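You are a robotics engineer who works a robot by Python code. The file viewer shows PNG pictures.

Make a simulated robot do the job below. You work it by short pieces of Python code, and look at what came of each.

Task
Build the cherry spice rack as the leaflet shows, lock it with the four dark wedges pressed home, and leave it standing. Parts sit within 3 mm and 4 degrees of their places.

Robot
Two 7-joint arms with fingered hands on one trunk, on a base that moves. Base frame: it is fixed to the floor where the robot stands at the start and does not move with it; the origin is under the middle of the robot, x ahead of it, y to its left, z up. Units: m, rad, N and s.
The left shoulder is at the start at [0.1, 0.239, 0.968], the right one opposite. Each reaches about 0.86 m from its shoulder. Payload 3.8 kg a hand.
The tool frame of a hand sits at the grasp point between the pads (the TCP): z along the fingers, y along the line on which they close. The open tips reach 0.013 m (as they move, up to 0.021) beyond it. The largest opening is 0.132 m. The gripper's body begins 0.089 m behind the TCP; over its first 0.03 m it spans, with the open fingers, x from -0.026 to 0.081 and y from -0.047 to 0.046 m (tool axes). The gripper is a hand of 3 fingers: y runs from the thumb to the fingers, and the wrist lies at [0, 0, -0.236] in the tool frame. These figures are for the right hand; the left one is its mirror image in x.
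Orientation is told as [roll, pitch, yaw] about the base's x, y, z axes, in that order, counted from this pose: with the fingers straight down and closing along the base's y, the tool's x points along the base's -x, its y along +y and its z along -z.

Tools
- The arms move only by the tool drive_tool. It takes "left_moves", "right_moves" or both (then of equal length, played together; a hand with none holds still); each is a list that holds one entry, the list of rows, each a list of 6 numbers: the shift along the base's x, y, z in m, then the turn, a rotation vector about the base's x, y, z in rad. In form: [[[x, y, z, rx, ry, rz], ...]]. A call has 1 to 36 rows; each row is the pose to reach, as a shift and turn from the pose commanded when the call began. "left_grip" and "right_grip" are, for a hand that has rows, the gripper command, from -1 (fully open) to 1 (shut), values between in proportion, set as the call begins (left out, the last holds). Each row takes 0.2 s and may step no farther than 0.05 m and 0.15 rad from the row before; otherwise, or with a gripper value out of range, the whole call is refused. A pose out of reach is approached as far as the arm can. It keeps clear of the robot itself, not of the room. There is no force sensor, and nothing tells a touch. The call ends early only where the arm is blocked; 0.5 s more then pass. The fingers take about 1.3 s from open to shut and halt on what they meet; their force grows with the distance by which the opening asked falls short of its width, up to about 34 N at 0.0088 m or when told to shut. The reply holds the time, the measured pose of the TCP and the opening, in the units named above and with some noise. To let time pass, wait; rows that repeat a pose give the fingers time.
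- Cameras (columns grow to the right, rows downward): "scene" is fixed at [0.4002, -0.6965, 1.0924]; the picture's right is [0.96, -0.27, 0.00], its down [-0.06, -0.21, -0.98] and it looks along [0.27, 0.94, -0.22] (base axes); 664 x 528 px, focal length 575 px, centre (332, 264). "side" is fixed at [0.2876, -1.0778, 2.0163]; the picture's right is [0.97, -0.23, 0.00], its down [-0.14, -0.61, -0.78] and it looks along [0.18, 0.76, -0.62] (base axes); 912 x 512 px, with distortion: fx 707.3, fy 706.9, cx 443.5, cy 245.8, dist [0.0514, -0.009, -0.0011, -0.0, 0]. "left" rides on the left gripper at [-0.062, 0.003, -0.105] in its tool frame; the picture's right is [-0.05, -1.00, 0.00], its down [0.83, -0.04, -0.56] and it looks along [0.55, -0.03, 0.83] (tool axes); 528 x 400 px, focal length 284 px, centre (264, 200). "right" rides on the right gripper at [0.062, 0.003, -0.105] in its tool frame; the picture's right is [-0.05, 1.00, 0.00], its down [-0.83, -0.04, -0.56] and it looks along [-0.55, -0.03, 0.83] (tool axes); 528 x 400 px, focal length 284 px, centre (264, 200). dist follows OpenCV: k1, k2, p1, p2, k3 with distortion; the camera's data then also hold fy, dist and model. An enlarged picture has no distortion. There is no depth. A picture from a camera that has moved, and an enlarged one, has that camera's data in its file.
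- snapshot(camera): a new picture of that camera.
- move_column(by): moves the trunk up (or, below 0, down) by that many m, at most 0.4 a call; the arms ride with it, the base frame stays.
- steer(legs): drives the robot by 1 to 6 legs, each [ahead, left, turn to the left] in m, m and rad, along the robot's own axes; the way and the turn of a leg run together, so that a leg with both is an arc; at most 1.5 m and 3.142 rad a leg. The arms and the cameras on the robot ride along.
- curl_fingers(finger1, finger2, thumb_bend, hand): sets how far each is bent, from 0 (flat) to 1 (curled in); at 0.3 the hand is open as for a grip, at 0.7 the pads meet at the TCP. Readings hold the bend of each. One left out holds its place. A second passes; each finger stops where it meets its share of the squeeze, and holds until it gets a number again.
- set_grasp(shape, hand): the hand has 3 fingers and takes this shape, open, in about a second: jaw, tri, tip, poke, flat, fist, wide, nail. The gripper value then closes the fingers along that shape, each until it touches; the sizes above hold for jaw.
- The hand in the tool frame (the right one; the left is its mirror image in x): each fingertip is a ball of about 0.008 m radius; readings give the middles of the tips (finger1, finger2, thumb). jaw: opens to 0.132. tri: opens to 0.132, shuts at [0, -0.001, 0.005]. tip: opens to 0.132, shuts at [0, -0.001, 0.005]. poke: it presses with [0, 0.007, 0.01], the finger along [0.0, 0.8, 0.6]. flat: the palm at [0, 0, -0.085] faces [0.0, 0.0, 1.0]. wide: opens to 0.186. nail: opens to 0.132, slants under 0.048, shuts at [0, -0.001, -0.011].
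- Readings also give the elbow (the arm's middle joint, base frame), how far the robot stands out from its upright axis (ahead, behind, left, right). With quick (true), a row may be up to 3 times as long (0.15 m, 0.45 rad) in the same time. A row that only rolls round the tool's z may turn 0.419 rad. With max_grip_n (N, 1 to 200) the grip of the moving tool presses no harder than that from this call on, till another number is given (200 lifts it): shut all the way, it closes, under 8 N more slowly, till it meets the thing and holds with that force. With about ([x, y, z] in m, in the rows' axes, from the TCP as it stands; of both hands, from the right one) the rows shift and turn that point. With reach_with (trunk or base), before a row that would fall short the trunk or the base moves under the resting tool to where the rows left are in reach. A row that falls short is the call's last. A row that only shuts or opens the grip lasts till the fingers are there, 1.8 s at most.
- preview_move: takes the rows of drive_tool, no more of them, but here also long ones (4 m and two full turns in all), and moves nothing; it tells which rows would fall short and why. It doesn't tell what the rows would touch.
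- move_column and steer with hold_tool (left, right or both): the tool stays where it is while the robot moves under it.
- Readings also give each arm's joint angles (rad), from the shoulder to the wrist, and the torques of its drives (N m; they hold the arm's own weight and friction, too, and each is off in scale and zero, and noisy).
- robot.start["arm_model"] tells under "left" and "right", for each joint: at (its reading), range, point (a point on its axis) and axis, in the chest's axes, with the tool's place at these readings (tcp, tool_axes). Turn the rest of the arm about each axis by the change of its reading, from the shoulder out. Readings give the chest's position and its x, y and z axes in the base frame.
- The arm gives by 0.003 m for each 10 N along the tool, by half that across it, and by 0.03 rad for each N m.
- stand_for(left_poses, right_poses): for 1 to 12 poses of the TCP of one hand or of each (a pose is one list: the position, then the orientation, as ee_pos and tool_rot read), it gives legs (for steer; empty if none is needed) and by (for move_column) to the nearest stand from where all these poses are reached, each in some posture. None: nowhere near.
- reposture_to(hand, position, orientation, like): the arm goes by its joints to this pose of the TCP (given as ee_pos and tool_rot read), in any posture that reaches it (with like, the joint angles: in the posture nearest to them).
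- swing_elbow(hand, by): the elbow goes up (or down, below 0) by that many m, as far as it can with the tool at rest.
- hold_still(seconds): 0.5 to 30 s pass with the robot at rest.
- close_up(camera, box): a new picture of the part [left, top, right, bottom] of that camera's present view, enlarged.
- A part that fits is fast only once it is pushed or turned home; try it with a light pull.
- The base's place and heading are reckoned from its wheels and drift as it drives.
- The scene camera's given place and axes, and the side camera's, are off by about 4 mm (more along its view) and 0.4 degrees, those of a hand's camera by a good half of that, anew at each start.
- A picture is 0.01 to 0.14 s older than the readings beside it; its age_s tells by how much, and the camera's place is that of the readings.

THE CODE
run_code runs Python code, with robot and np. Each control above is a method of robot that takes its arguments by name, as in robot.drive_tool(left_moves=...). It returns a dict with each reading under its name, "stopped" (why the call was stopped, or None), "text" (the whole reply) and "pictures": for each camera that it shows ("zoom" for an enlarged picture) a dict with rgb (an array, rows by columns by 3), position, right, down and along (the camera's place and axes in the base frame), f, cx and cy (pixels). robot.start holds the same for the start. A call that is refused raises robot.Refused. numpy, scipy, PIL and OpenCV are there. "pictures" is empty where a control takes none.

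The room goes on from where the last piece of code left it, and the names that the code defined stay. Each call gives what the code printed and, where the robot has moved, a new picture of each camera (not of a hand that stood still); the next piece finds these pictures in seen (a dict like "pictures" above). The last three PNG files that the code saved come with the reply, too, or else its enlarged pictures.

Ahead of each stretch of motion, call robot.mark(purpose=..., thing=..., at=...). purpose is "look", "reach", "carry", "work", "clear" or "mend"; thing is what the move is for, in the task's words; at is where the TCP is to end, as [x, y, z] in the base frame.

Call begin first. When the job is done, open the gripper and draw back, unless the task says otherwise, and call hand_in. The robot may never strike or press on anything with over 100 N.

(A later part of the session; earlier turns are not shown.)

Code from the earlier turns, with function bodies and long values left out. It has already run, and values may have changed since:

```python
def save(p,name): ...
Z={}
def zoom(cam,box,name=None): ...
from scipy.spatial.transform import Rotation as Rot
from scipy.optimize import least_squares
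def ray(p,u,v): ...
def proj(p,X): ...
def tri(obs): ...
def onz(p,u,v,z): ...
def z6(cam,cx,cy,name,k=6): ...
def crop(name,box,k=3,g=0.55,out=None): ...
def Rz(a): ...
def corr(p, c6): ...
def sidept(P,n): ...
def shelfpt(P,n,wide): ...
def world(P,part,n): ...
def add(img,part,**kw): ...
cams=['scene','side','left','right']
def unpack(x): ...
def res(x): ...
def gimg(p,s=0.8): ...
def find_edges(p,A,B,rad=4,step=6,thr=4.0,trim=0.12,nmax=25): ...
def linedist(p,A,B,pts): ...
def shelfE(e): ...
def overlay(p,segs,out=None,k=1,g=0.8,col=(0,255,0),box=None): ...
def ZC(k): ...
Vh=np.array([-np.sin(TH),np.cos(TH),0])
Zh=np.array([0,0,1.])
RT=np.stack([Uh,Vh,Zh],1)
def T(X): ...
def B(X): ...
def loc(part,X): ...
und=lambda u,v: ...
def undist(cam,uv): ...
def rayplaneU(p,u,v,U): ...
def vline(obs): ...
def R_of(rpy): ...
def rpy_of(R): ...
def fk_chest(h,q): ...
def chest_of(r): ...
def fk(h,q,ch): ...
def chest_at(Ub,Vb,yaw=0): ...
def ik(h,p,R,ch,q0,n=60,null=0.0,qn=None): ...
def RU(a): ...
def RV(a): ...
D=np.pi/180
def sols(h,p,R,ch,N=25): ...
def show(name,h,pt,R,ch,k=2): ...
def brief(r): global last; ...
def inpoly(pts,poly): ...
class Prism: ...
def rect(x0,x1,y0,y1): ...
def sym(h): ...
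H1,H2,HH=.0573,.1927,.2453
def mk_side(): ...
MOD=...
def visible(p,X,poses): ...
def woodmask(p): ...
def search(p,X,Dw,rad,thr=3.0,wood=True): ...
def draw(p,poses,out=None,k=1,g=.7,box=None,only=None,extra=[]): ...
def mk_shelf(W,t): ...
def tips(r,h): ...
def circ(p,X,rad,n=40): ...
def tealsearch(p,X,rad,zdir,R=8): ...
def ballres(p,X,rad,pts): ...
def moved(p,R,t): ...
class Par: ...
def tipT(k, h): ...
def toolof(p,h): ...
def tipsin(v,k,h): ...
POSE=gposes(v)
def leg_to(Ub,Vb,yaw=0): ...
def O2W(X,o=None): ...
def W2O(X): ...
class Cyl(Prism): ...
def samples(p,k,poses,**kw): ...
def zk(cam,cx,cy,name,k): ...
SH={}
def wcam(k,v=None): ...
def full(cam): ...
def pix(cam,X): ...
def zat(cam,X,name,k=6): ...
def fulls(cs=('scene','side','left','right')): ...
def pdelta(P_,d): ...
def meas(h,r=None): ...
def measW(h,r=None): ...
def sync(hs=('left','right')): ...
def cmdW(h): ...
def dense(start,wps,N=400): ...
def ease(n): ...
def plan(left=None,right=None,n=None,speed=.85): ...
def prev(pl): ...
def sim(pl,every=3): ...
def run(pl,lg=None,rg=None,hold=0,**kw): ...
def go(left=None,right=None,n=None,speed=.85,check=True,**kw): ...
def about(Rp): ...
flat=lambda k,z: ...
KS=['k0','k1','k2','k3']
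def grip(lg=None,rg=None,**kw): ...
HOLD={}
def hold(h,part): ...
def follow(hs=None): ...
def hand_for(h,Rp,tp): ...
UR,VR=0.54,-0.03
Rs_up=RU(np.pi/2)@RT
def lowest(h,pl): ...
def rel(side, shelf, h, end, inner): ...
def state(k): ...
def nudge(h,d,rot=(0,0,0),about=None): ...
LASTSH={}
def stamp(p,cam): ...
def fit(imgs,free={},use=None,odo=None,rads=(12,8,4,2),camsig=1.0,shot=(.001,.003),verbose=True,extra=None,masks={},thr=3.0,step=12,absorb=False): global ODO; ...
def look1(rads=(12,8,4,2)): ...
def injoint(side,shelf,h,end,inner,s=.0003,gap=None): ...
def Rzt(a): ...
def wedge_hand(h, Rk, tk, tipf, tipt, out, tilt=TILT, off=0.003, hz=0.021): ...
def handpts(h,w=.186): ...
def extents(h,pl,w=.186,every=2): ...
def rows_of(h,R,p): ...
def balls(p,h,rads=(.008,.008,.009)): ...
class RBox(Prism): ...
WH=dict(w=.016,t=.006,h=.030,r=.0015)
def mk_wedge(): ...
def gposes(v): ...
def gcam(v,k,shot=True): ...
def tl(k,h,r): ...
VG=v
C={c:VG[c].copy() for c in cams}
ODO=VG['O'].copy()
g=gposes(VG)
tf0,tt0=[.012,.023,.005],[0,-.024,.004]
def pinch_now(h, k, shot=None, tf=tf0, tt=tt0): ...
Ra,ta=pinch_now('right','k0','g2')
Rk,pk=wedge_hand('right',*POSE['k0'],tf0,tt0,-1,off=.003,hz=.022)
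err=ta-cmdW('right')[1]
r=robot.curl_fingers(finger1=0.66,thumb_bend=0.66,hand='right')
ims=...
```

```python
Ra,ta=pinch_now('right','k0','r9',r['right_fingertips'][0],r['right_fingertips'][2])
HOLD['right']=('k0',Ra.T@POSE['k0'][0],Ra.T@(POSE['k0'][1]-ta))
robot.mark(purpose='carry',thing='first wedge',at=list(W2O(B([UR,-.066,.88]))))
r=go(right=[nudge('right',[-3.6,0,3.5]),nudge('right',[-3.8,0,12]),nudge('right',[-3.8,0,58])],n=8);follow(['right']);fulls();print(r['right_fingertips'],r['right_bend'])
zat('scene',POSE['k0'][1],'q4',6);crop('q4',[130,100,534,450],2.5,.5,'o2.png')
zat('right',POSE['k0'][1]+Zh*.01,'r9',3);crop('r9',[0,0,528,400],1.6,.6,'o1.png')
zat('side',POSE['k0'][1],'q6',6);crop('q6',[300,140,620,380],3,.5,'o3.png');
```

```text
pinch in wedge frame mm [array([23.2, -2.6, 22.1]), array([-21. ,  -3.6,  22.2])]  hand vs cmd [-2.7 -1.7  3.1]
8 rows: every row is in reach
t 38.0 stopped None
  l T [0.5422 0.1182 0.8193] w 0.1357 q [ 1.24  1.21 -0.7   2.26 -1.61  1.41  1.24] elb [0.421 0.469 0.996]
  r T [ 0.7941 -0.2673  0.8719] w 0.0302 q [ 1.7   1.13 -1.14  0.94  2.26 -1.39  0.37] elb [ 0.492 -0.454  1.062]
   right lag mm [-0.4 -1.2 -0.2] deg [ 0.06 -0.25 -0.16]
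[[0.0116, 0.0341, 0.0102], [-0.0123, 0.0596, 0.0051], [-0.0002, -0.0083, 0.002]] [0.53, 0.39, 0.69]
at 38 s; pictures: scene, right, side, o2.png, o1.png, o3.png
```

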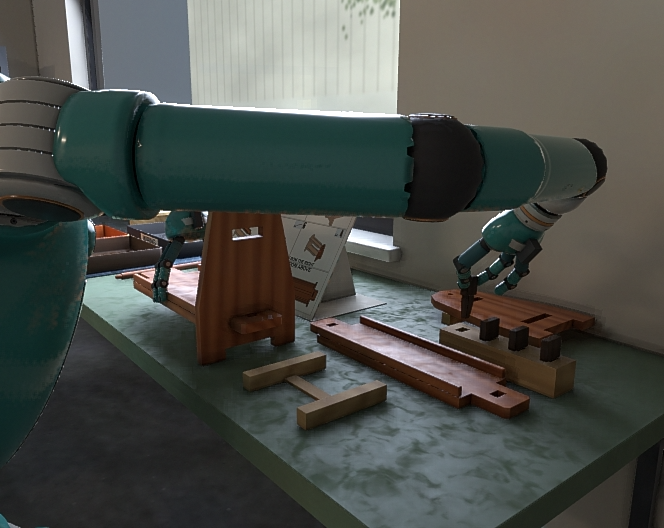

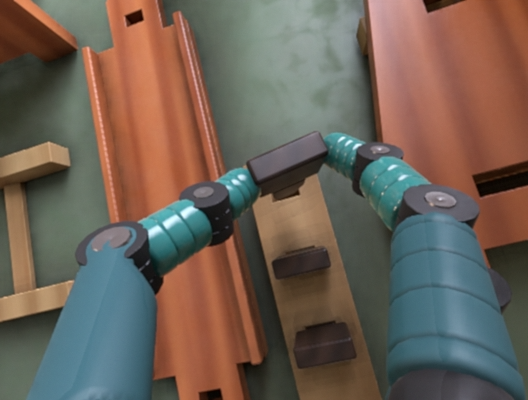

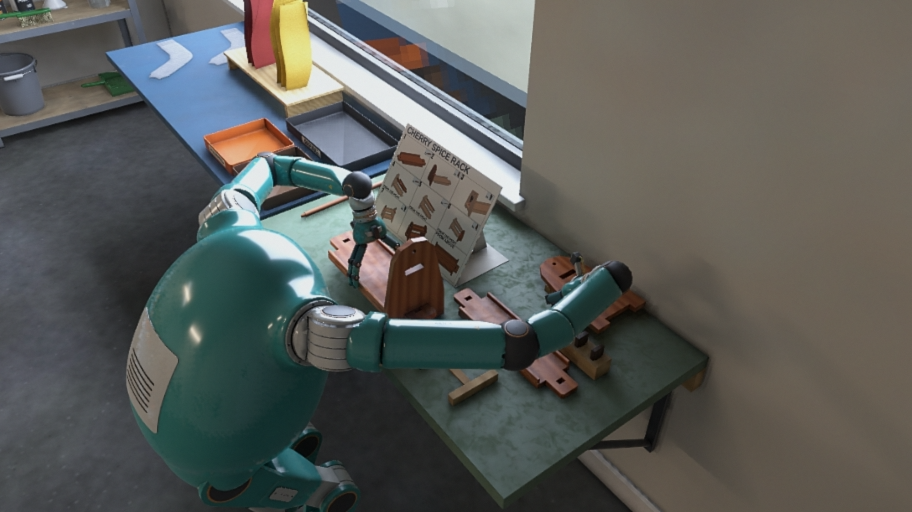

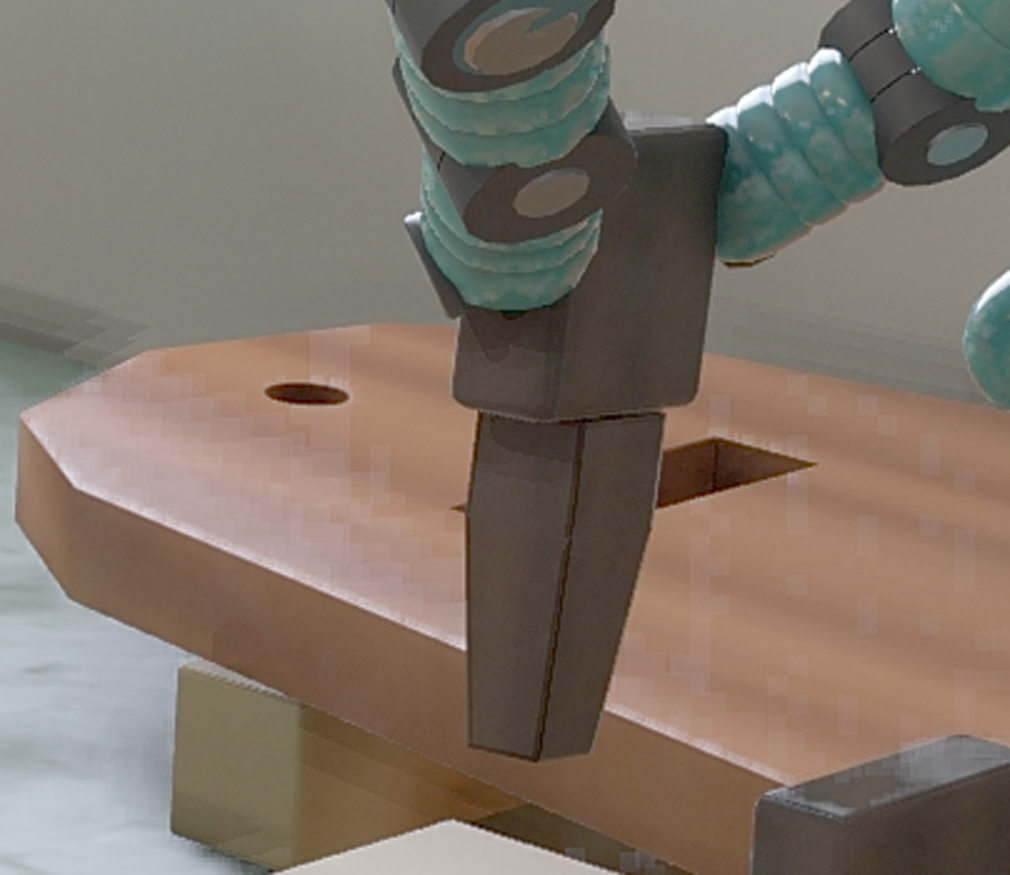

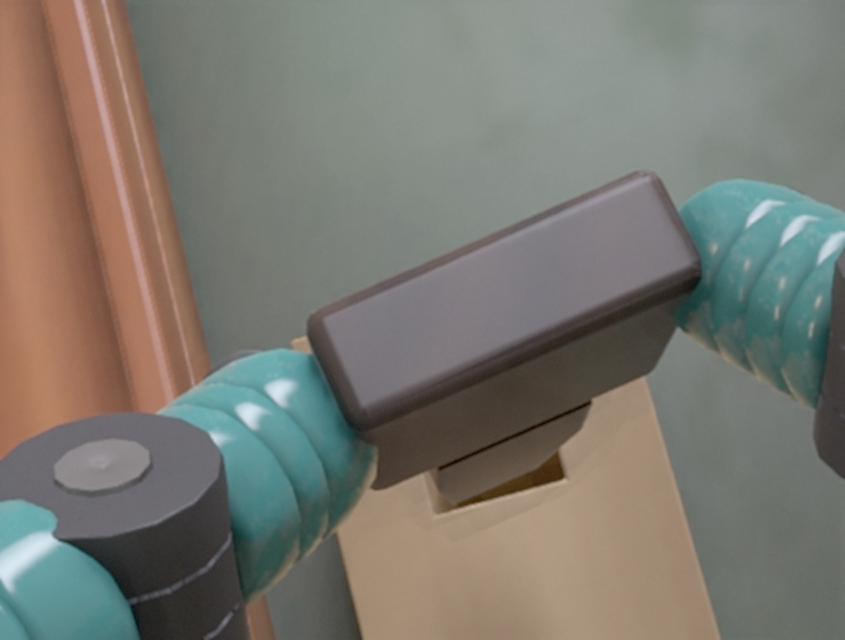

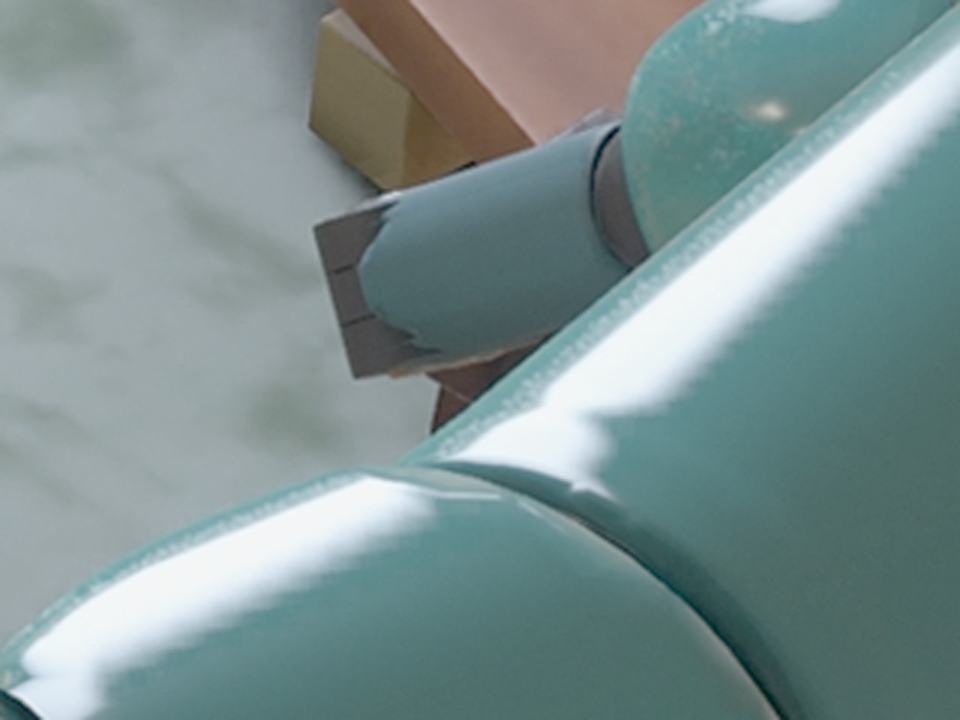

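```python
from scipy.spatial import ConvexHull
class Conv:
    def __init__(s,rings):
        s.fit=True;s.r=[np.array([(x,y,z) for x,y in rect(-a,a,-b,b)]) for a,b,z in rings];s.eq=ConvexHull(np.vstack(s.r)).equations
    def edges(s):
        E=[(a[i],b[i]) for a,b in zip(s.r,s.r[1:]) for i in range(4)];return E+[(s.r[-1][i],s.r[-1][i-1]) for i in range(4)]
    def blocks(s,o,X):
        d=X-o;L=np.linalg.norm(d,axis=1);den=d@s.eq[:,:3].T;num=-(s.eq[:,:3]@o+s.eq[:,3]);t=num/(den+1e-15)
        t0=np.where(den<0,t,-1e9).max(1);t1=np.where(den>0,t,1e9).min(1);return (t0<t1)&(t0<1-.0007/L)&(t1>0)
def mk_wedge(): return [RBox(WH['w'],WH['t'],0,WH['h'],WH['r']),Conv([(.009,.006,0),(.009,.006,-.0117),(.006,.004,-.035)])]
for k in KS:MOD[k]=mk_wedge()
def ptfit(k,obs,imgs=[]):
    base=POSE[k]
    def f(d):
        R,t=pdelta(base,d);return np.r_[np.concatenate([proj(wcam(im),R@np.array(X)+t)[0]-uv for im,X,uv in obs]),d/[.01,.01,.01,.2,.2,.2]]
    so=least_squares(f,np.zeros(6),x_scale=1e-3);POSE[k]=pdelta(base,so.x);print('  ptfit',(so.x[:3]*1e3).round(1),(so.x[3:]/D).round(1),'rms',np.sqrt(np.mean(so.fun[:-6]**2)).round(2))
c_=lambda u,v:np.array([u,v])/2.5+[130,100]
ptfit('k0',[('q4',(-.009,.006,0),c_(480,413)),('q4',(-.009,-.006,0),c_(583,424)),('q4',(.009,-.006,0),c_(664,413)),('q4',(-.006,.004,-.035),c_(469,745)),('q4',(-.006,-.004,-.035),c_(538,760)),('q4',(.006,-.004,-.035),c_(591,751)),
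  ('r9',(-.0158,.0053,.0296),np.array([312,317])/1.6),('r9',(.0158,.0053,.0296),np.array([650,175])/1.6),('r9',(.0158,-.0053,.0296),np.array([695,272])/1.6),('r9',(-.0158,-.0053,.0296),np.array([360,422])/1.6),('r9',(-.006,-.004,-.035),np.array([453,504])/1.6)])
ims=[zk('right',264,200,'r11',1),'r9','q4']
fit(ims,{'k0':(.002,.05)},use=KS+['n','s2'],rads=(5,3,2),shot=(.001,.002),camsig=.3);state('k0')
Ra,ta=pinch_now('right','k0','r9',last['right_fingertips'][0],last['right_fingertips'][2])
draw(wcam('r9',fit.v),POSE,'o1.png',1.6,.6,only=['k0']);draw(wcam('q4',fit.v),POSE,'o2.png',2.5,.5,only=['k0'],box=[130,100,534,450]);
```

```text
ptfit [ 4.2 -6.1  0.1] [-1.8  8.4  7.3] rms 2.28
  k0 moved [0.47 1.15 0.14] [-0.69 -0.    0.46] sd [0.2 0.2 0.2] [0.17 0.32 0.25]
  in/found/all r11:k0 11/16/16 r11:k1 5/7/10 r11:k2 7/11/11 r11:n 27/35/48 r11:s2 37/39/70 r9:k0 34/40/52 r9:n 10/16/24 q4:k0 37/43/61 q4:k1 22/24/24 q4:k2 3/5/6 q4:s2 70/74/76
  cam {'right': [0.1, -0.6, -1.0, 0.2, 1.3, -0.2], 'scene': [-0.0, -0.0, 0.0, -0.0, -0.0, 0.0]}
   k0 [ 0.8031 -0.2609  0.8479] [-1.41  9.29 10.38]
  pinch in wedge frame mm [array([21.5, -4. , 23.2]), array([-23.1,  -1.4,  20.3])]  hand vs cmd [-0.1 -1.2  0. ]
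at 38 s; pictures: o1.png, o2.png
```

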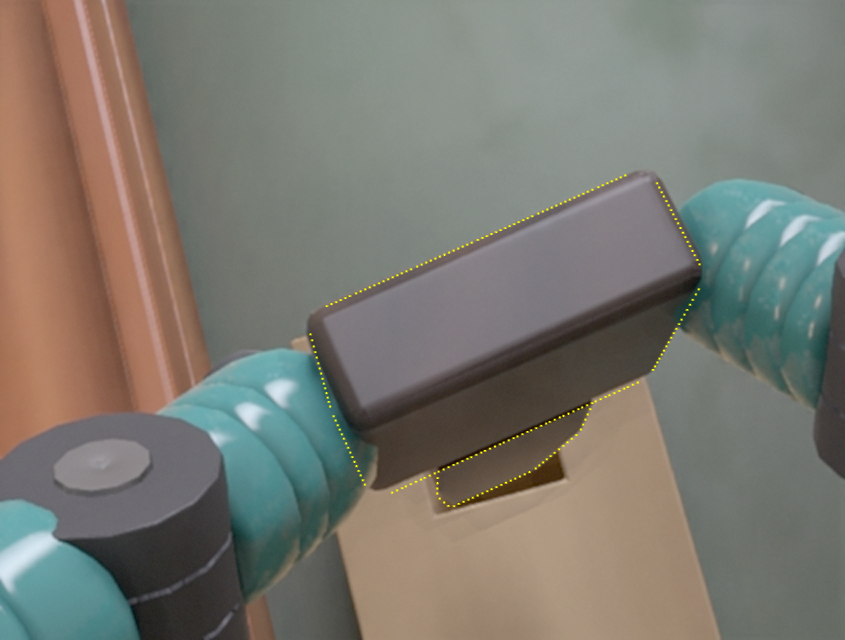

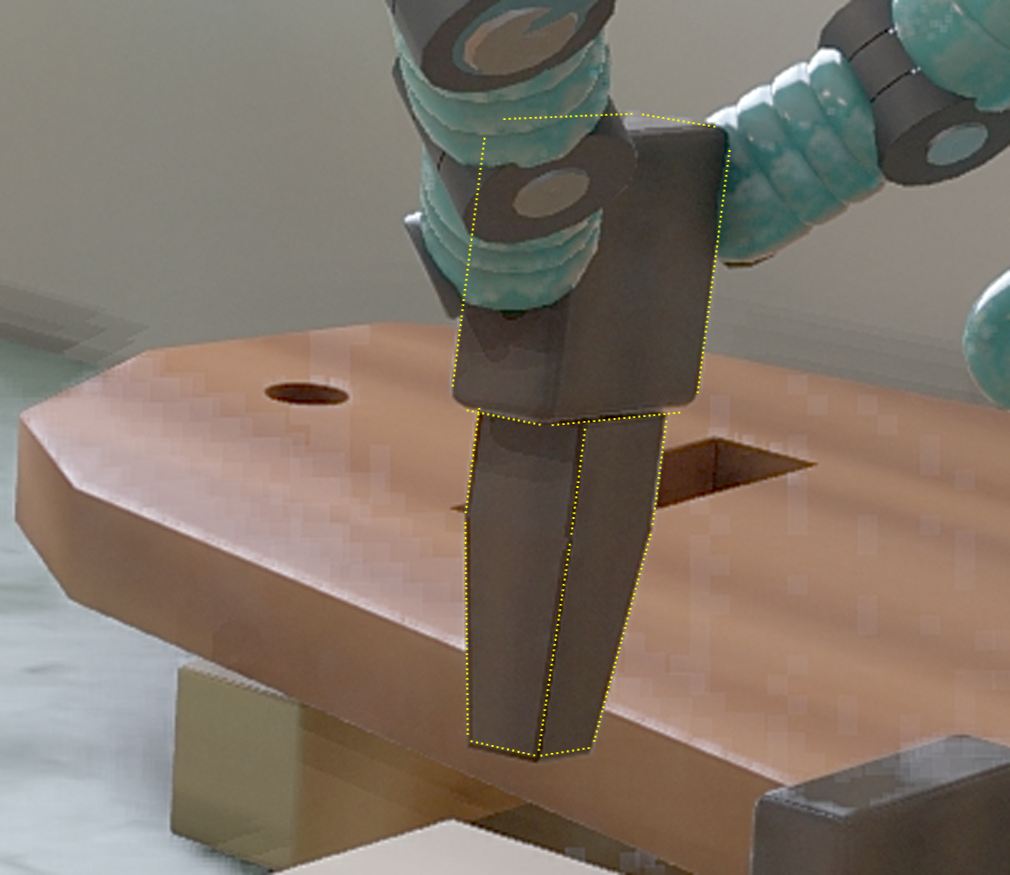

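```python
hold('right','k0')
def seat(shelf,end): 
    R,t=POSE[shelf];return R,t+R@[0,end*(.1498+.022),.0075]
Rh,th=seat('w',-1)
def knuckles(h,r=None):
    r=r or last;f1,f2,tt=[np.array(a) for a in r[h+'_fingertips']];sx=1 if h=='right' else -1;o={}
    o['thumb tip']=(tt,.009);o['thumb j2']=(tt+[0,-.013,-.016],.012);o['thumb j1']=(np.array([0,-.04,-.04]),.014)
    o['f1 tip']=(f1,.008);o['f1 j2']=(f1+[0,.012,-.016],.011);o['f1 j1']=(np.array([f1[0],.052,-.035]),.012);o['f2 tip']=(f2,.008)
    for a in(-.013,.017):o['cam%d'%(a>0)]=(np.array([sx*.069,a,-.1]),.001);o['camb%d'%(a>0)]=(np.array([sx*.081,a,-.119]),.001)
    for a in(-.04,.04):o['palm%d'%(a>0)]=(np.array([sx*.02,a,-.095]),.008)
    return o
_,Rr,tr=HOLD['right']
for k,(a,rad) in knuckles('right').items():print(k,(Rr.T@(a-tr)*1e3).round(0),'clear of inner face %.1f'%((.006-(Rr.T@(a-tr))[1]-rad)*1e3))
lean=RU(3*D)
tipgoal=th+Zh*.008-Vh*.001
Rg=lean@Rh;tg=tipgoal+Rg@[0,0,.035]
gK=hand_for('right',Rg,tg);R0_,p0_=cmdW('right')
pl=plan(right=[(Rot.from_matrix([R0_,gK[0]]).mean().as_matrix(),B([.66,-.17,.90])),(gK[0],gK[1]-Vh*.025+Zh*.012),gK],speed=.75);sim(pl);prev(pl)
```

```text
thumb tip [-23.  -0.  20.] clear of inner face -2.7
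thumb j2 [-39.  -6.  32.] clear of inner face -0.2
thumb j1 [-63. -16.  50.] clear of inner face 7.7
f1 tip [22. -3. 23.] clear of inner face 0.7
f1 j2 [ 29. -17.  35.] clear of inner face 12.5
f1 j1 [ 26. -39.  56.] clear of inner face 32.6
f2 tip [ 38. -31.  10.] clear of inner face 29.3
cam0 [-36. -18. 142.] clear of inner face 23.5
camb0 [-38. -23. 164.] clear of inner face 27.8
cam1 [ -8. -30. 142.] clear of inner face 34.5
camb1 [-10. -34. 164.] clear of inner face 38.8
palm0 [-73. -38. 103.] clear of inner face 36.0
palm1 [  2. -67. 104.] clear of inner face 65.4
   r 0 [ 1.67  1.17 -1.1   1.04  2.24 -1.35  0.42] elb [ 0.48 -0.46  1.06] err 0.0000
   r 3 [ 1.54  1.39 -1.    1.64  2.16 -1.06  0.76] elb [ 0.43 -0.51  1.07] err 0.0000
   r 6 [ 1.48  1.54 -0.99  2.13  1.95 -0.77  1.15] elb [ 0.39 -0.54  1.09] err 0.0000
   r 9 [ 0.97  1.24 -0.39  2.51  1.36 -1.06  1.73] elb [ 0.38 -0.53  0.97] err 0.0002
   r 11 [ 0.81  0.25 -0.01  2.51  0.98 -1.97  1.42] elb [ 0.36 -0.3   0.77] err 0.0020
12 rows: right hand would fall short: row 11, 12 (row 11: joint 4 at its end (1 is at the shoulder); short by 0.013 m and 0.017 rad; another posture of the arm reaches the last pose; with reach_with the robot looks for a place from which the rows are in reach)
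right fingertips at the last pose, as now bent (base frame): [[0.544, 0.162, 0.881], [0.569, 0.143, 0.867], [0.501, 0.147, 0.878]]
at 38 s; pictures: scene, side
```

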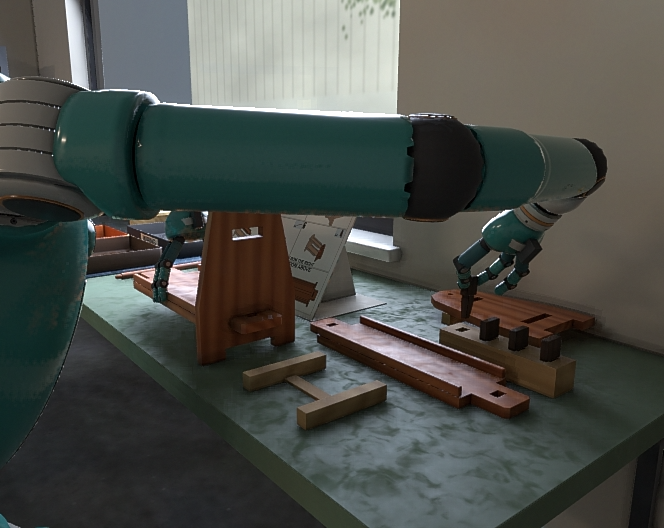

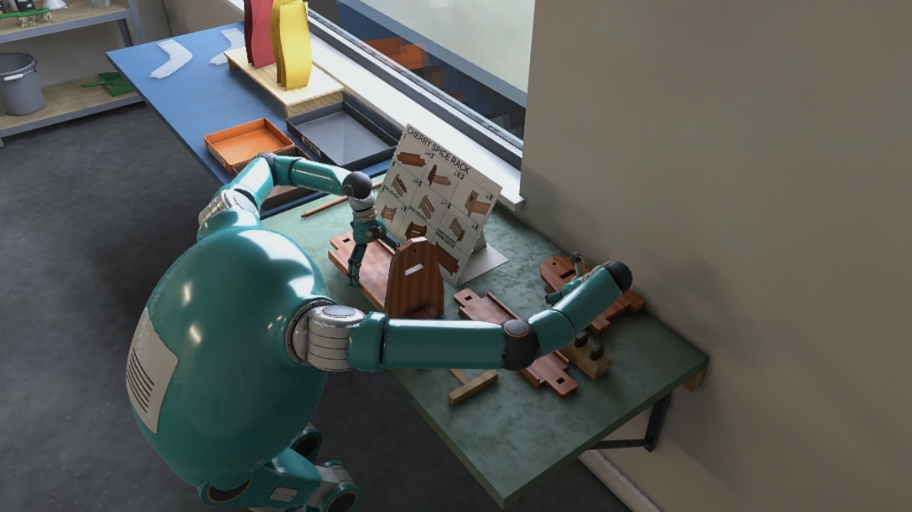

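```python
def chest_mod(dz=0,dU=0,dV=0,yaw=0):
    p,R=chest_of(last);x0,y0,h0=last['robot x, y, heading'];b=np.array([x0,y0,0]);Rb=Rz(h0)
    pl_=Rb.T@(p-b)+np.array([-.178*dz,0,.94*dz]);Rl=Rot.from_rotvec([0,-1.23*dz,0]).as_matrix()@Rb.T@R
    Rn=Rz(h0+yaw);return Rn@pl_+b+B([dU,dV,0]),Rn@Rl
def trial(h,poses,ch,q=None,name=''):
    q=np.array(last[h+'_joint angles']) if q is None else q
    for R,p in poses:
        p0,R0_,_,_=fk(h,q,ch);c,pp,RR=dense((R0_,p0),[(Rz(-ODO[2])@R,W2O(p))],N=20);worst=0
        for i in range(20):q,e=ik(h,pp[i],RR[i].as_matrix(),ch,q,null=.03);worst=max(worst,e)
        print('  ',name,h[0],q.round(2),'elb',T(fk(h,q,ch)[2][3]).round(2),'err %.4f worst %.4f'%(e,worst))
    return q
gK2=hand_for('right',Rh,th)
for dz in(.05,.1):
    ch=chest_mod(dz);trial('right',[(gK[0],gK[1]+B([.06,-.08,.02])),gK,gK2],ch,name=dz);trial('left',[cmdW('left')],ch,name=dz)
```

```text
0.05 r [ 1.14  1.51 -0.87  2.28  1.59 -0.62  1.38] elb [ 0.36 -0.55  1.11] err 0.0000 worst 0.0000
   0.05 r [ 1.04  1.2  -0.81  2.47  1.04 -0.88  1.87] elb [ 0.39 -0.51  1.02] err 0.0000 worst 0.0000
   0.05 r [ 0.89  1.04 -0.74  2.42  0.94 -1.02  1.76] elb [ 0.38 -0.49  0.96] err 0.0000 worst 0.0000
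   0.05 l [ 1.29  1.25 -1.02  2.2  -1.67  1.18  1.21] elb [0.42 0.47 1.07] err 0.0000 worst 0.0000
   0.1 r [ 1.04  1.41 -0.95  2.2   1.5  -0.57  1.33] elb [ 0.36 -0.54  1.13] err 0.0000 worst 0.0000
   0.1 r [ 0.9   1.12 -0.87  2.38  0.95 -0.82  1.78] elb [ 0.37 -0.51  1.04] err 0.0000 worst 0.0000
   0.1 r [ 0.77  0.98 -0.81  2.31  0.87 -0.93  1.67] elb [ 0.35 -0.49  0.99] err 0.0000 worst 0.0000
   0.1 l [ 1.18  1.17 -1.09  2.11 -1.76  1.12  1.15] elb [0.41 0.46 1.09] err 0.0000 worst 0.0000
at 38 s; pictures: none, as the robot has not moved
```

```python
mid=(gK[0],gK[1]+B([.06,-.06,.02]))
r=go(right=[mid],speed=.75)
before=last
r=robot.move_column(by=0.09,hold_tool='both');brief(r);print(r['trunk travel left (down, up)'],r['chest position'],r['right_fingertips'])
for h in['left','right']:print(h,(T(np.array(r[h+'_ee_pos'])-before[h+'_ee_pos'])*1e3).round(1))
follow();fulls()
def look_joint(extra_ims=[],free={}):
    slot=POSE['s1'][1]+POSE['s1'][0]@[0,H1,0]
    ims=[zat('scene',slot-Vh*.02+Zh*.02,'sb',6),zat('scene',slot+Zh*.08,'sa',3.5),zat('side',POSE['s1'][1]+Zh*.18,'da',6),zat('side',POSE['w'][1]+Vh*.05,'db',6),zk('left',255,330,'l8_',2.2)]+extra_ims
    fit(ims,{'s1':(.002,.02),'w':(.002,.02),**free},use=['s1','w']+list(free),rads=(12,8,4,2),shot=(.001,.003),extra=injoint('s1','w',H1,-1,-1))
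    rel('s1','w',H1,-1,-1);state('s1');state('w')
look_joint([zk('right',264,200,'r11',1),zat('right',POSE['k0'][1]+Zh*.01,'r9',3)],{'k0':(.002,.05)});state('k0')
draw(wcam('r9',fit.v),POSE,'o1.png',1.6,.6,only=['k0']);draw(wcam('sb',fit.v),POSE,'o2.png',1.6,.5,only=['k0','s1','w']);
```

```text
9 rows: every row is in reach
t 40.3 stopped None
  l T [0.5422 0.1182 0.8193] w 0.1357 q [ 1.23  1.21 -0.71  2.25 -1.62  1.41  1.24] elb [0.417 0.467 0.999]
  r T [ 0.5853 -0.1226  0.8999] w 0.0297 q [ 1.64  1.61 -1.23  2.35  1.66 -0.55  1.49] elb [ 0.379 -0.54   1.122]
   right lag mm [-1.1 -0.9  0.6] deg [-0.01  0.16  0.14]
t 42.4 stopped None
  l T [0.5407 0.1183 0.8187] w 0.1357 q [ 0.98  1.03 -0.95  2.   -1.78  1.24  1.06] elb [0.378 0.45  1.058]
  r T [ 0.5862 -0.1237  0.8989] w 0.0296 q [ 1.37  1.35 -1.48  2.12  1.57 -0.38  1.36] elb [ 0.382 -0.519  1.175]
[-0.464, 0.018] [0.1404, 0.0372, 1.1671] [[0.0116, 0.0341, 0.0102], [-0.0123, 0.0596, 0.0051], [-0.0003, -0.0071, 0.002]]
left [-1.4  0.2 -0.6]
right [ 0.8 -1.1 -1. ]
  s1 moved [-0.6  -0.2   0.01] [ 0.08 -0.02  0.07] sd [0.5 0.5 0.4] [0.06 0.05 0.07]
  w moved [-0.92 -1.87 -0.48] [-0.45  0.07  0.05] sd [0.5 0.5 0.5] [0.04 0.1  0.04]
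  k0 moved [-0.05 -0.28 -0.65] [-0.06  0.78 -0.23] sd [0.5 0.5 0.5] [0.16 0.26 0.36]
  in/found/all sb:s1 66/70/92 sb:w 44/54/64 sb:k0 11/27/30 sa:s1 107/108/138 sa:w 44/48/82 sa:k0 29/34/37 da:s1 95/111/146 da:w 21/22/66 da:k0 8/10/31 db:s1 97/110/136 db:w 44/47/74 l8_:s1 41/41/43 l8_:w 4/4/10 r11:s1 45/45/47 r11:w 5/7/31 r11:k0 12/15/16 r9:s1 28/28/30 r9:w 7/11/35 r9:k0 29/45/52
  cam {'scene': [0.1, -0.2, -0.0, 0.0, -0.1, -0.2], 'side': [-0.0, 0.0, -0.3, 0.1, 0.1, 0.2], 'left[': [0.1, -1.4, -0.6, 2.1, 0.3, 0.2], 'right': [0.7, -0.3, 0.3, 1.9, -0.9, -0.4]}
  tenon end vs slot: across -0.17  up 0.29  gap -54.22 mm; turn about U,V,Z [-0.6   0.06 -0.02]
   s1 [ 0.5396 -0.0412  0.7502] [-0.03  0.05  0.1 ]
   w [0.5392 0.1169 0.8056] [-0.63  0.11  0.08]
   k0 [ 0.6001 -0.1169  0.8771] [ 2.81  0.76 -0.25]
at 42 s; pictures: scene, right, side, o1.png, o2.png
```

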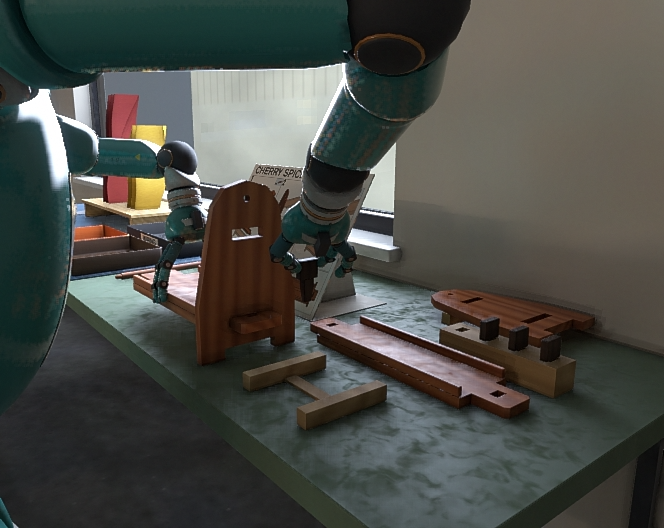

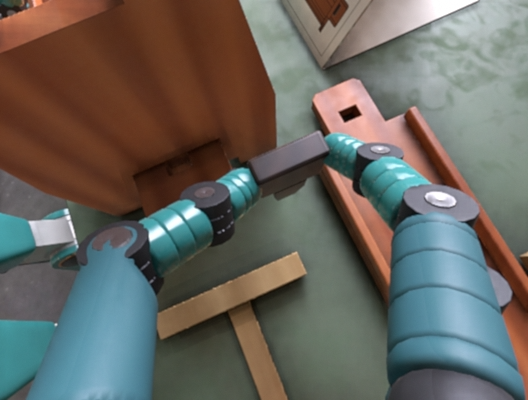

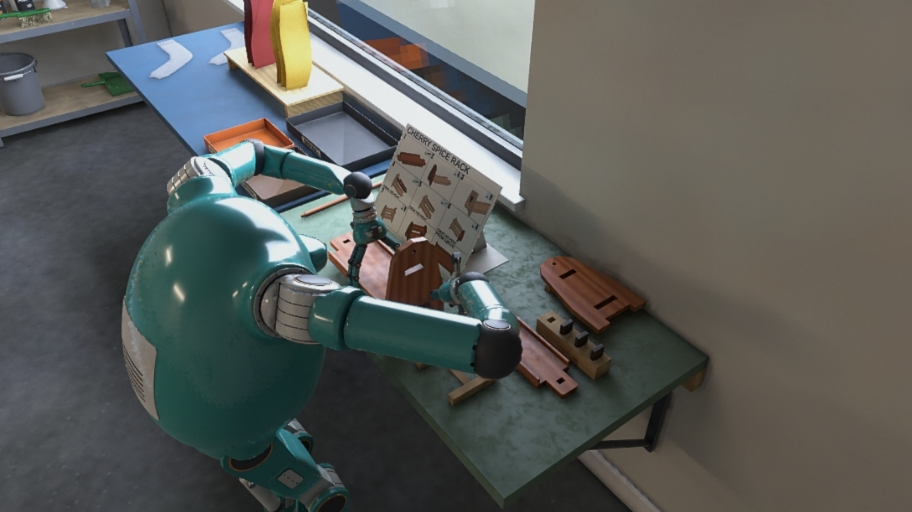

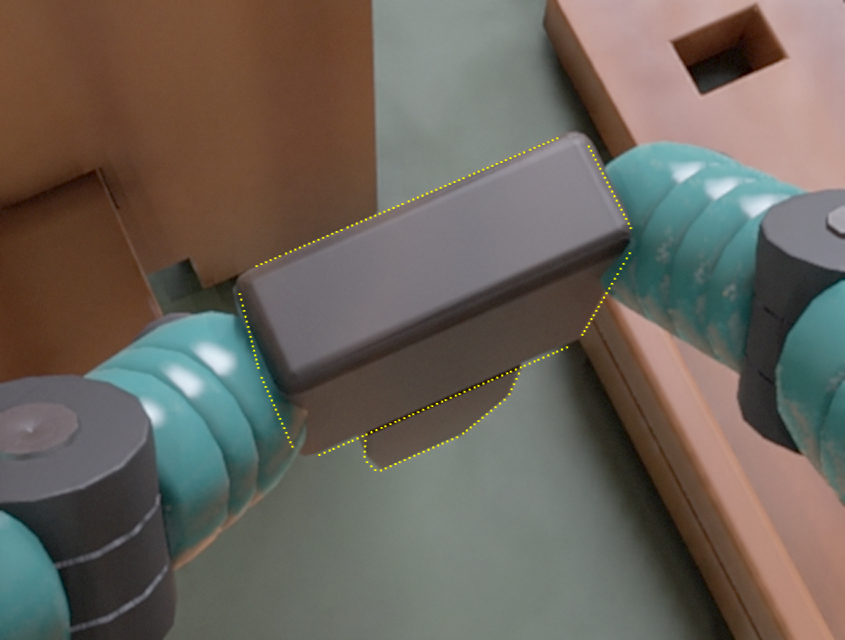

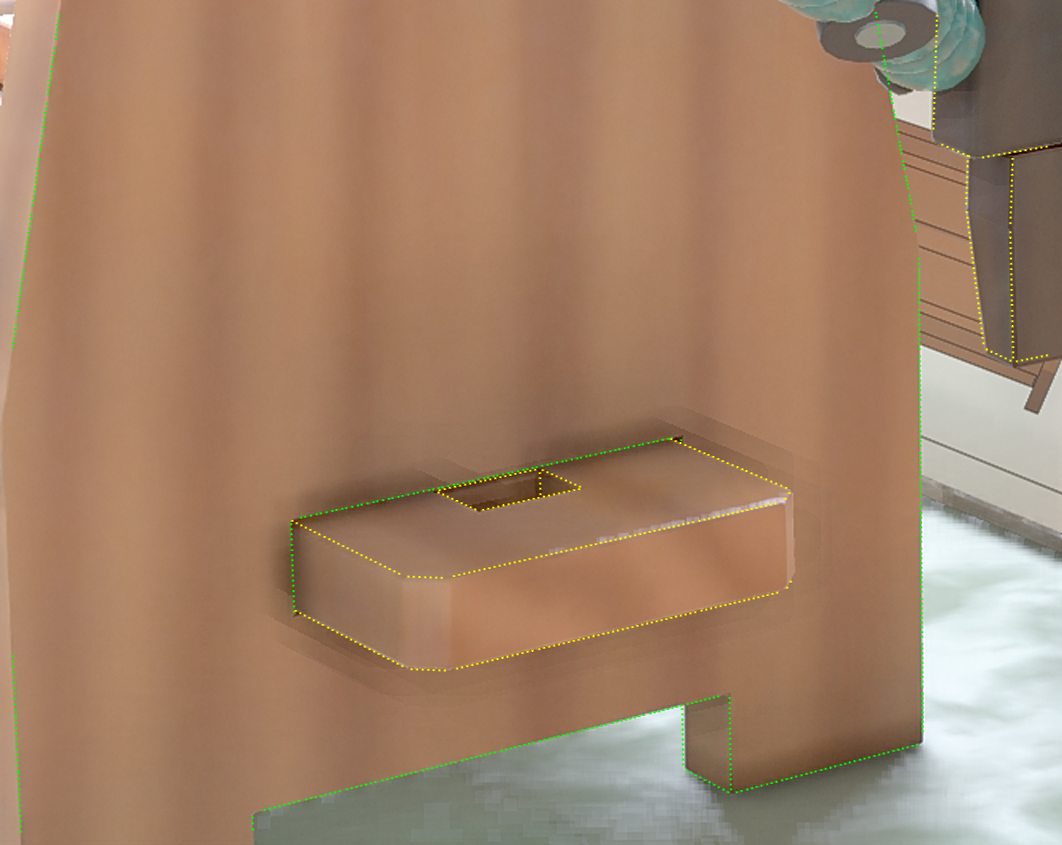

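```python
hold('right','k0');hold('left','w')
Rh,th=seat('w',-1);Rh=about(POSE['s1'][0]@Rs_up.T@RT)@RT
def wedge_at(h,Rh,th,tipz,lean,out,dv=0):
    Q=Rot.from_rotvec(Rh[:,0]*(-out)*lean*D).as_matrix();Rg=Q@Rh
    return hand_for(h,Rg,th+Rh@[0,out*dv*1e-3,tipz*1e-3]+Rg@[0,0,.035])
gK=wedge_at('right',Rh,th,4,3,-1,.5)
r=go(right=[(gK[0],gK[1]+B([.01,-.015,.008])),gK],n=6);follow(['right']);fulls()
def wedge_rel(k,shelf,end):
    R,t=seat(shelf,end);Rk,tk=POSE[k];print('  wedge tip vs hole mm',(R.T@(tk+Rk@[0,0,-.035]-t)*1e3).round(1),'head',(R.T@(tk-t)*1e3).round(1),'turn',(Rot.from_matrix(R.T@Rk).as_rotvec()/D).round(1))
look_joint([zk('right',264,200,'r11',1),zat('right',POSE['k0'][1]+Zh*.01,'r9',2.4)],{'k0':(.002,.05)});wedge_rel('k0','w',-1)
draw(wcam('r9',fit.v),POSE,'o1.png',1.6,.6,only=['k0','w','s1']);draw(wcam('sb',fit.v),POSE,'o2.png',1.6,.5,only=['k0','s1','w']);
```

```text
6 rows: every row is in reach
t 44.0 stopped None
  l T [0.5424 0.119  0.8186] w 0.1364 q [ 0.98  1.03 -0.95  2.   -1.78  1.24  1.06] elb [0.378 0.45  1.058]
  r T [ 0.5248 -0.0628  0.8765] w 0.0296 q [ 1.16  1.2  -1.33  2.3   0.86 -0.54  1.98] elb [ 0.388 -0.505  1.118]
   right lag mm [-0.6 -0.6  0.5] deg [ 0.09  0.18 -0.2 ]
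  s1 moved [ 0.09 -0.21 -0.15] [-0.3  -0.04  0.04] sd [0.5 0.5 0.4] [0.06 0.05 0.07]
  w moved [ 0.29 -0.59  1.26] [ 0.46 -0.03 -0.13] sd [0.5 0.5 0.5] [0.04 0.1  0.04]
  k0 moved [0.73 0.06 0.96] [-1.19 -0.1  -0.65] sd [0.5 0.5 0.5] [0.18 0.22 0.43]
  in/found/all sb:s1 71/78/93 sb:w 52/57/64 sb:k0 39/53/64 sa:s1 70/76/136 sa:w 47/49/83 sa:k0 5/10/36 da:s1 94/101/143 da:w 31/33/65 da:k0 5/9/31 db:s1 94/102/135 db:w 51/54/74 db:k0 3/7/25 l8_:s1 43/44/44 l8_:w 0/5/10 r11:s1 47/54/73 r11:w 17/26/29 r11:k0 5/6/16 r9:s1 7/11/36 r9:w 41/48/51 r9:k0 29/32/44
  cam {'scene': [0.2, 0.0, 0.2, -0.0, -0.0, -0.2], 'side': [0.0, 0.1, -0.2, -0.1, 0.1, 0.2], 'left[': [-0.6, -0.7, -0.6, 0.5, -0.8, 1.5], 'right': [-0.2, 0.2, 0.3, 0.9, -2.5, 1.6]}
  tenon end vs slot: across -0.42  up -0.18  gap -54.91 mm; turn about U,V,Z [ 0.16  0.07 -0.18]
   s1 [ 0.5397 -0.0414  0.7501] [-0.33  0.01  0.14]
   w [0.5395 0.1163 0.8069] [-0.17  0.08 -0.04]
  wedge tip vs hole mm [ 0.9 -0.5  5. ] head [ 0.8 -1.7 40. ] turn [ 2.  -0.1 -0.5]
at 44 s; pictures: scene, right, side, o1.png, o2.png
```

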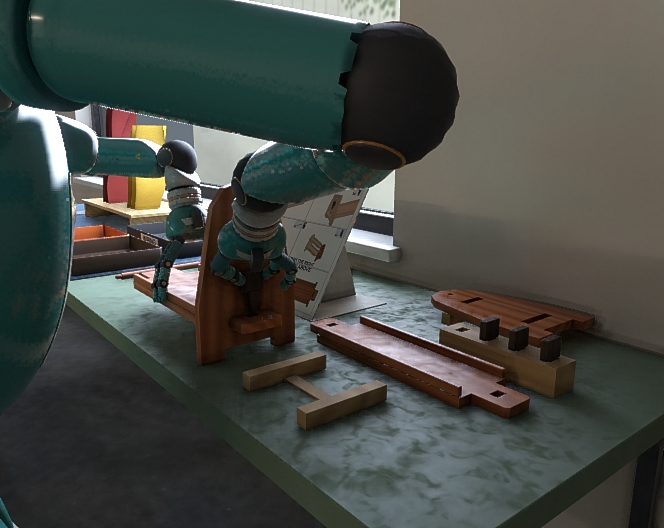

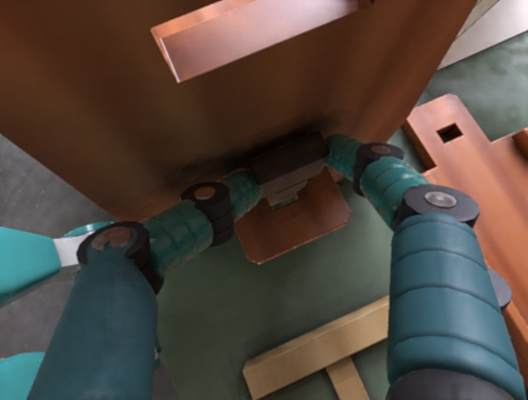

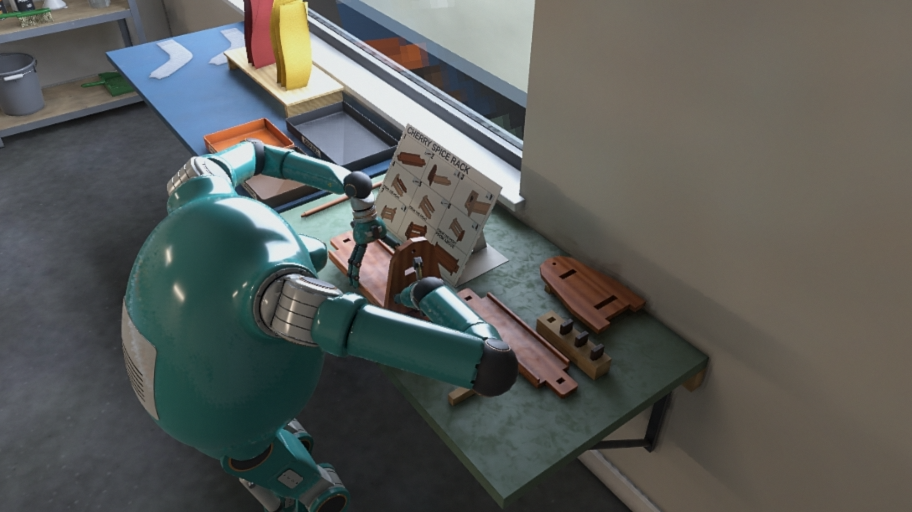

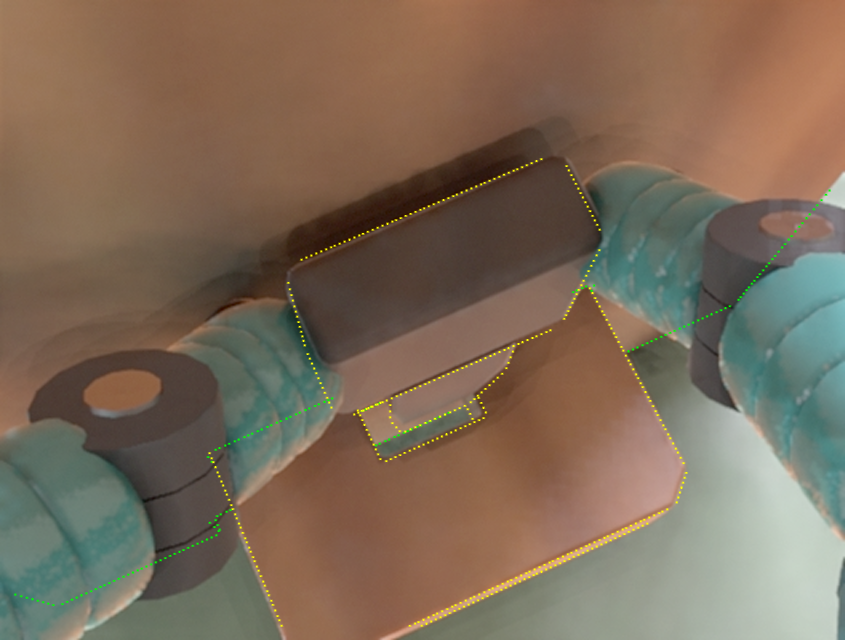

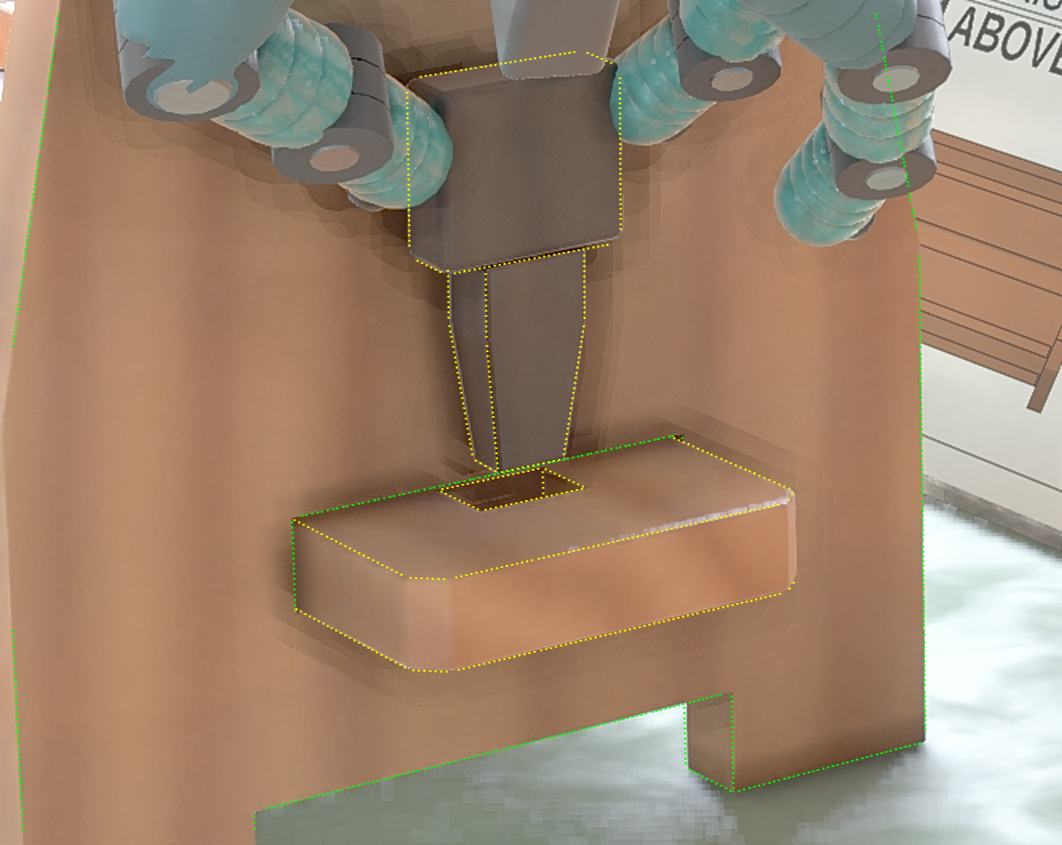

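```python
hold('right','k0')
robot.mark(purpose='work',thing='first wedge',at=list(W2O(cmdW('right')[1]-Zh*.04)))
tq0=np.array(last['right_joint torques'])
r=go(right=[nudge('right',[-.7,-.1,-5]),nudge('right',[-.7,.1,-29])],n=6,check=False);follow(['right']);fulls();print(np.array(r['right_joint torques'])-tq0,r['right_fingertips'])
look_joint([zk('right',264,200,'r11',1),zat('right',POSE['k0'][1]+Zh*.01,'r9',2.4)],{'k0':(.002,.05)});wedge_rel('k0','w',-1)
draw(wcam('sb',fit.v),POSE,'o2.png',1.6,.5,only=['k0','s1','w']);
```

```text
t 45.5 stopped None
  l T [0.5422 0.1189 0.8186] w 0.1365 q [ 0.97  1.03 -0.95  2.   -1.78  1.24  1.05] elb [0.38  0.45  1.056]
  r T [ 0.5238 -0.0629  0.8467] w 0.0296 q [ 1.1   1.16 -1.37  2.24  0.78 -0.5   1.99] elb [ 0.39  -0.502  1.097]
   right lag mm [-0.9 -0.8 -0.3] deg [ 0.33  0.01 -0.22]
[ 0.22  0.23 -0.23 -0.26 -0.02 -0.05 -0.06] [[0.0116, 0.0341, 0.0102], [-0.0123, 0.0596, 0.0051], [-0.0003, -0.0071, 0.002]]
  s1 moved [ 0.02  0.09 -0.08] [ 0.16  0.02 -0.02] sd [0.5 0.5 0.5] [0.07 0.05 0.07]
  w moved [-0.09  0.02 -0.12] [ 0.02  0.01 -0.01] sd [0.5 0.5 0.5] [0.04 0.1  0.04]
  k0 moved [-0.02  0.86  0.69] [ 2.89 -1.84  0.14] sd [0.5 0.5 0.5] [0.29 0.41 0.38]
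  in/found/all sb:s1 64/68/90 sb:w 41/52/56 sb:k0 17/26/40 sa:s1 67/70/133 sa:w 48/50/78 sa:k0 4/6/21 da:s1 102/112/140 da:w 31/33/61 da:k0 4/7/20 db:s1 98/111/134 db:w 51/52/74 db:k0 2/3/13 l8_:s1 42/44/44 l8_:w 3/6/10 r11:s1 21/22/40 r11:w 21/26/32 r11:k0 5/6/15 r9:s1 2/3/26 r9:w 29/38/50 r9:k0 31/33/40
  cam {'scene': [0.2, 0.1, 0.2, -0.0, -0.1, -0.1], 'side': [0.0, 0.0, -0.3, -0.1, 0.2, 0.1], 'left[': [-0.5, -0.7, -0.6, 0.4, -0.6, 1.6], 'right': [0.2, 0.6, -0.0, 2.4, 0.7, 0.6]}
  tenon end vs slot: across -0.57  up -0.14  gap -54.83 mm; turn about U,V,Z [ 0.01  0.06 -0.18]
   s1 [ 0.5397 -0.0413  0.75  ] [-0.16  0.02  0.12]
   w [0.5394 0.1163 0.8068] [-0.15  0.09 -0.06]
  wedge tip vs hole mm [  1.5   2.3 -23. ] head [ 0.2 -0.7 11.9] turn [ 4.8 -2.  -0.3]
at 46 s; pictures: scene, right, side, o2.png
```

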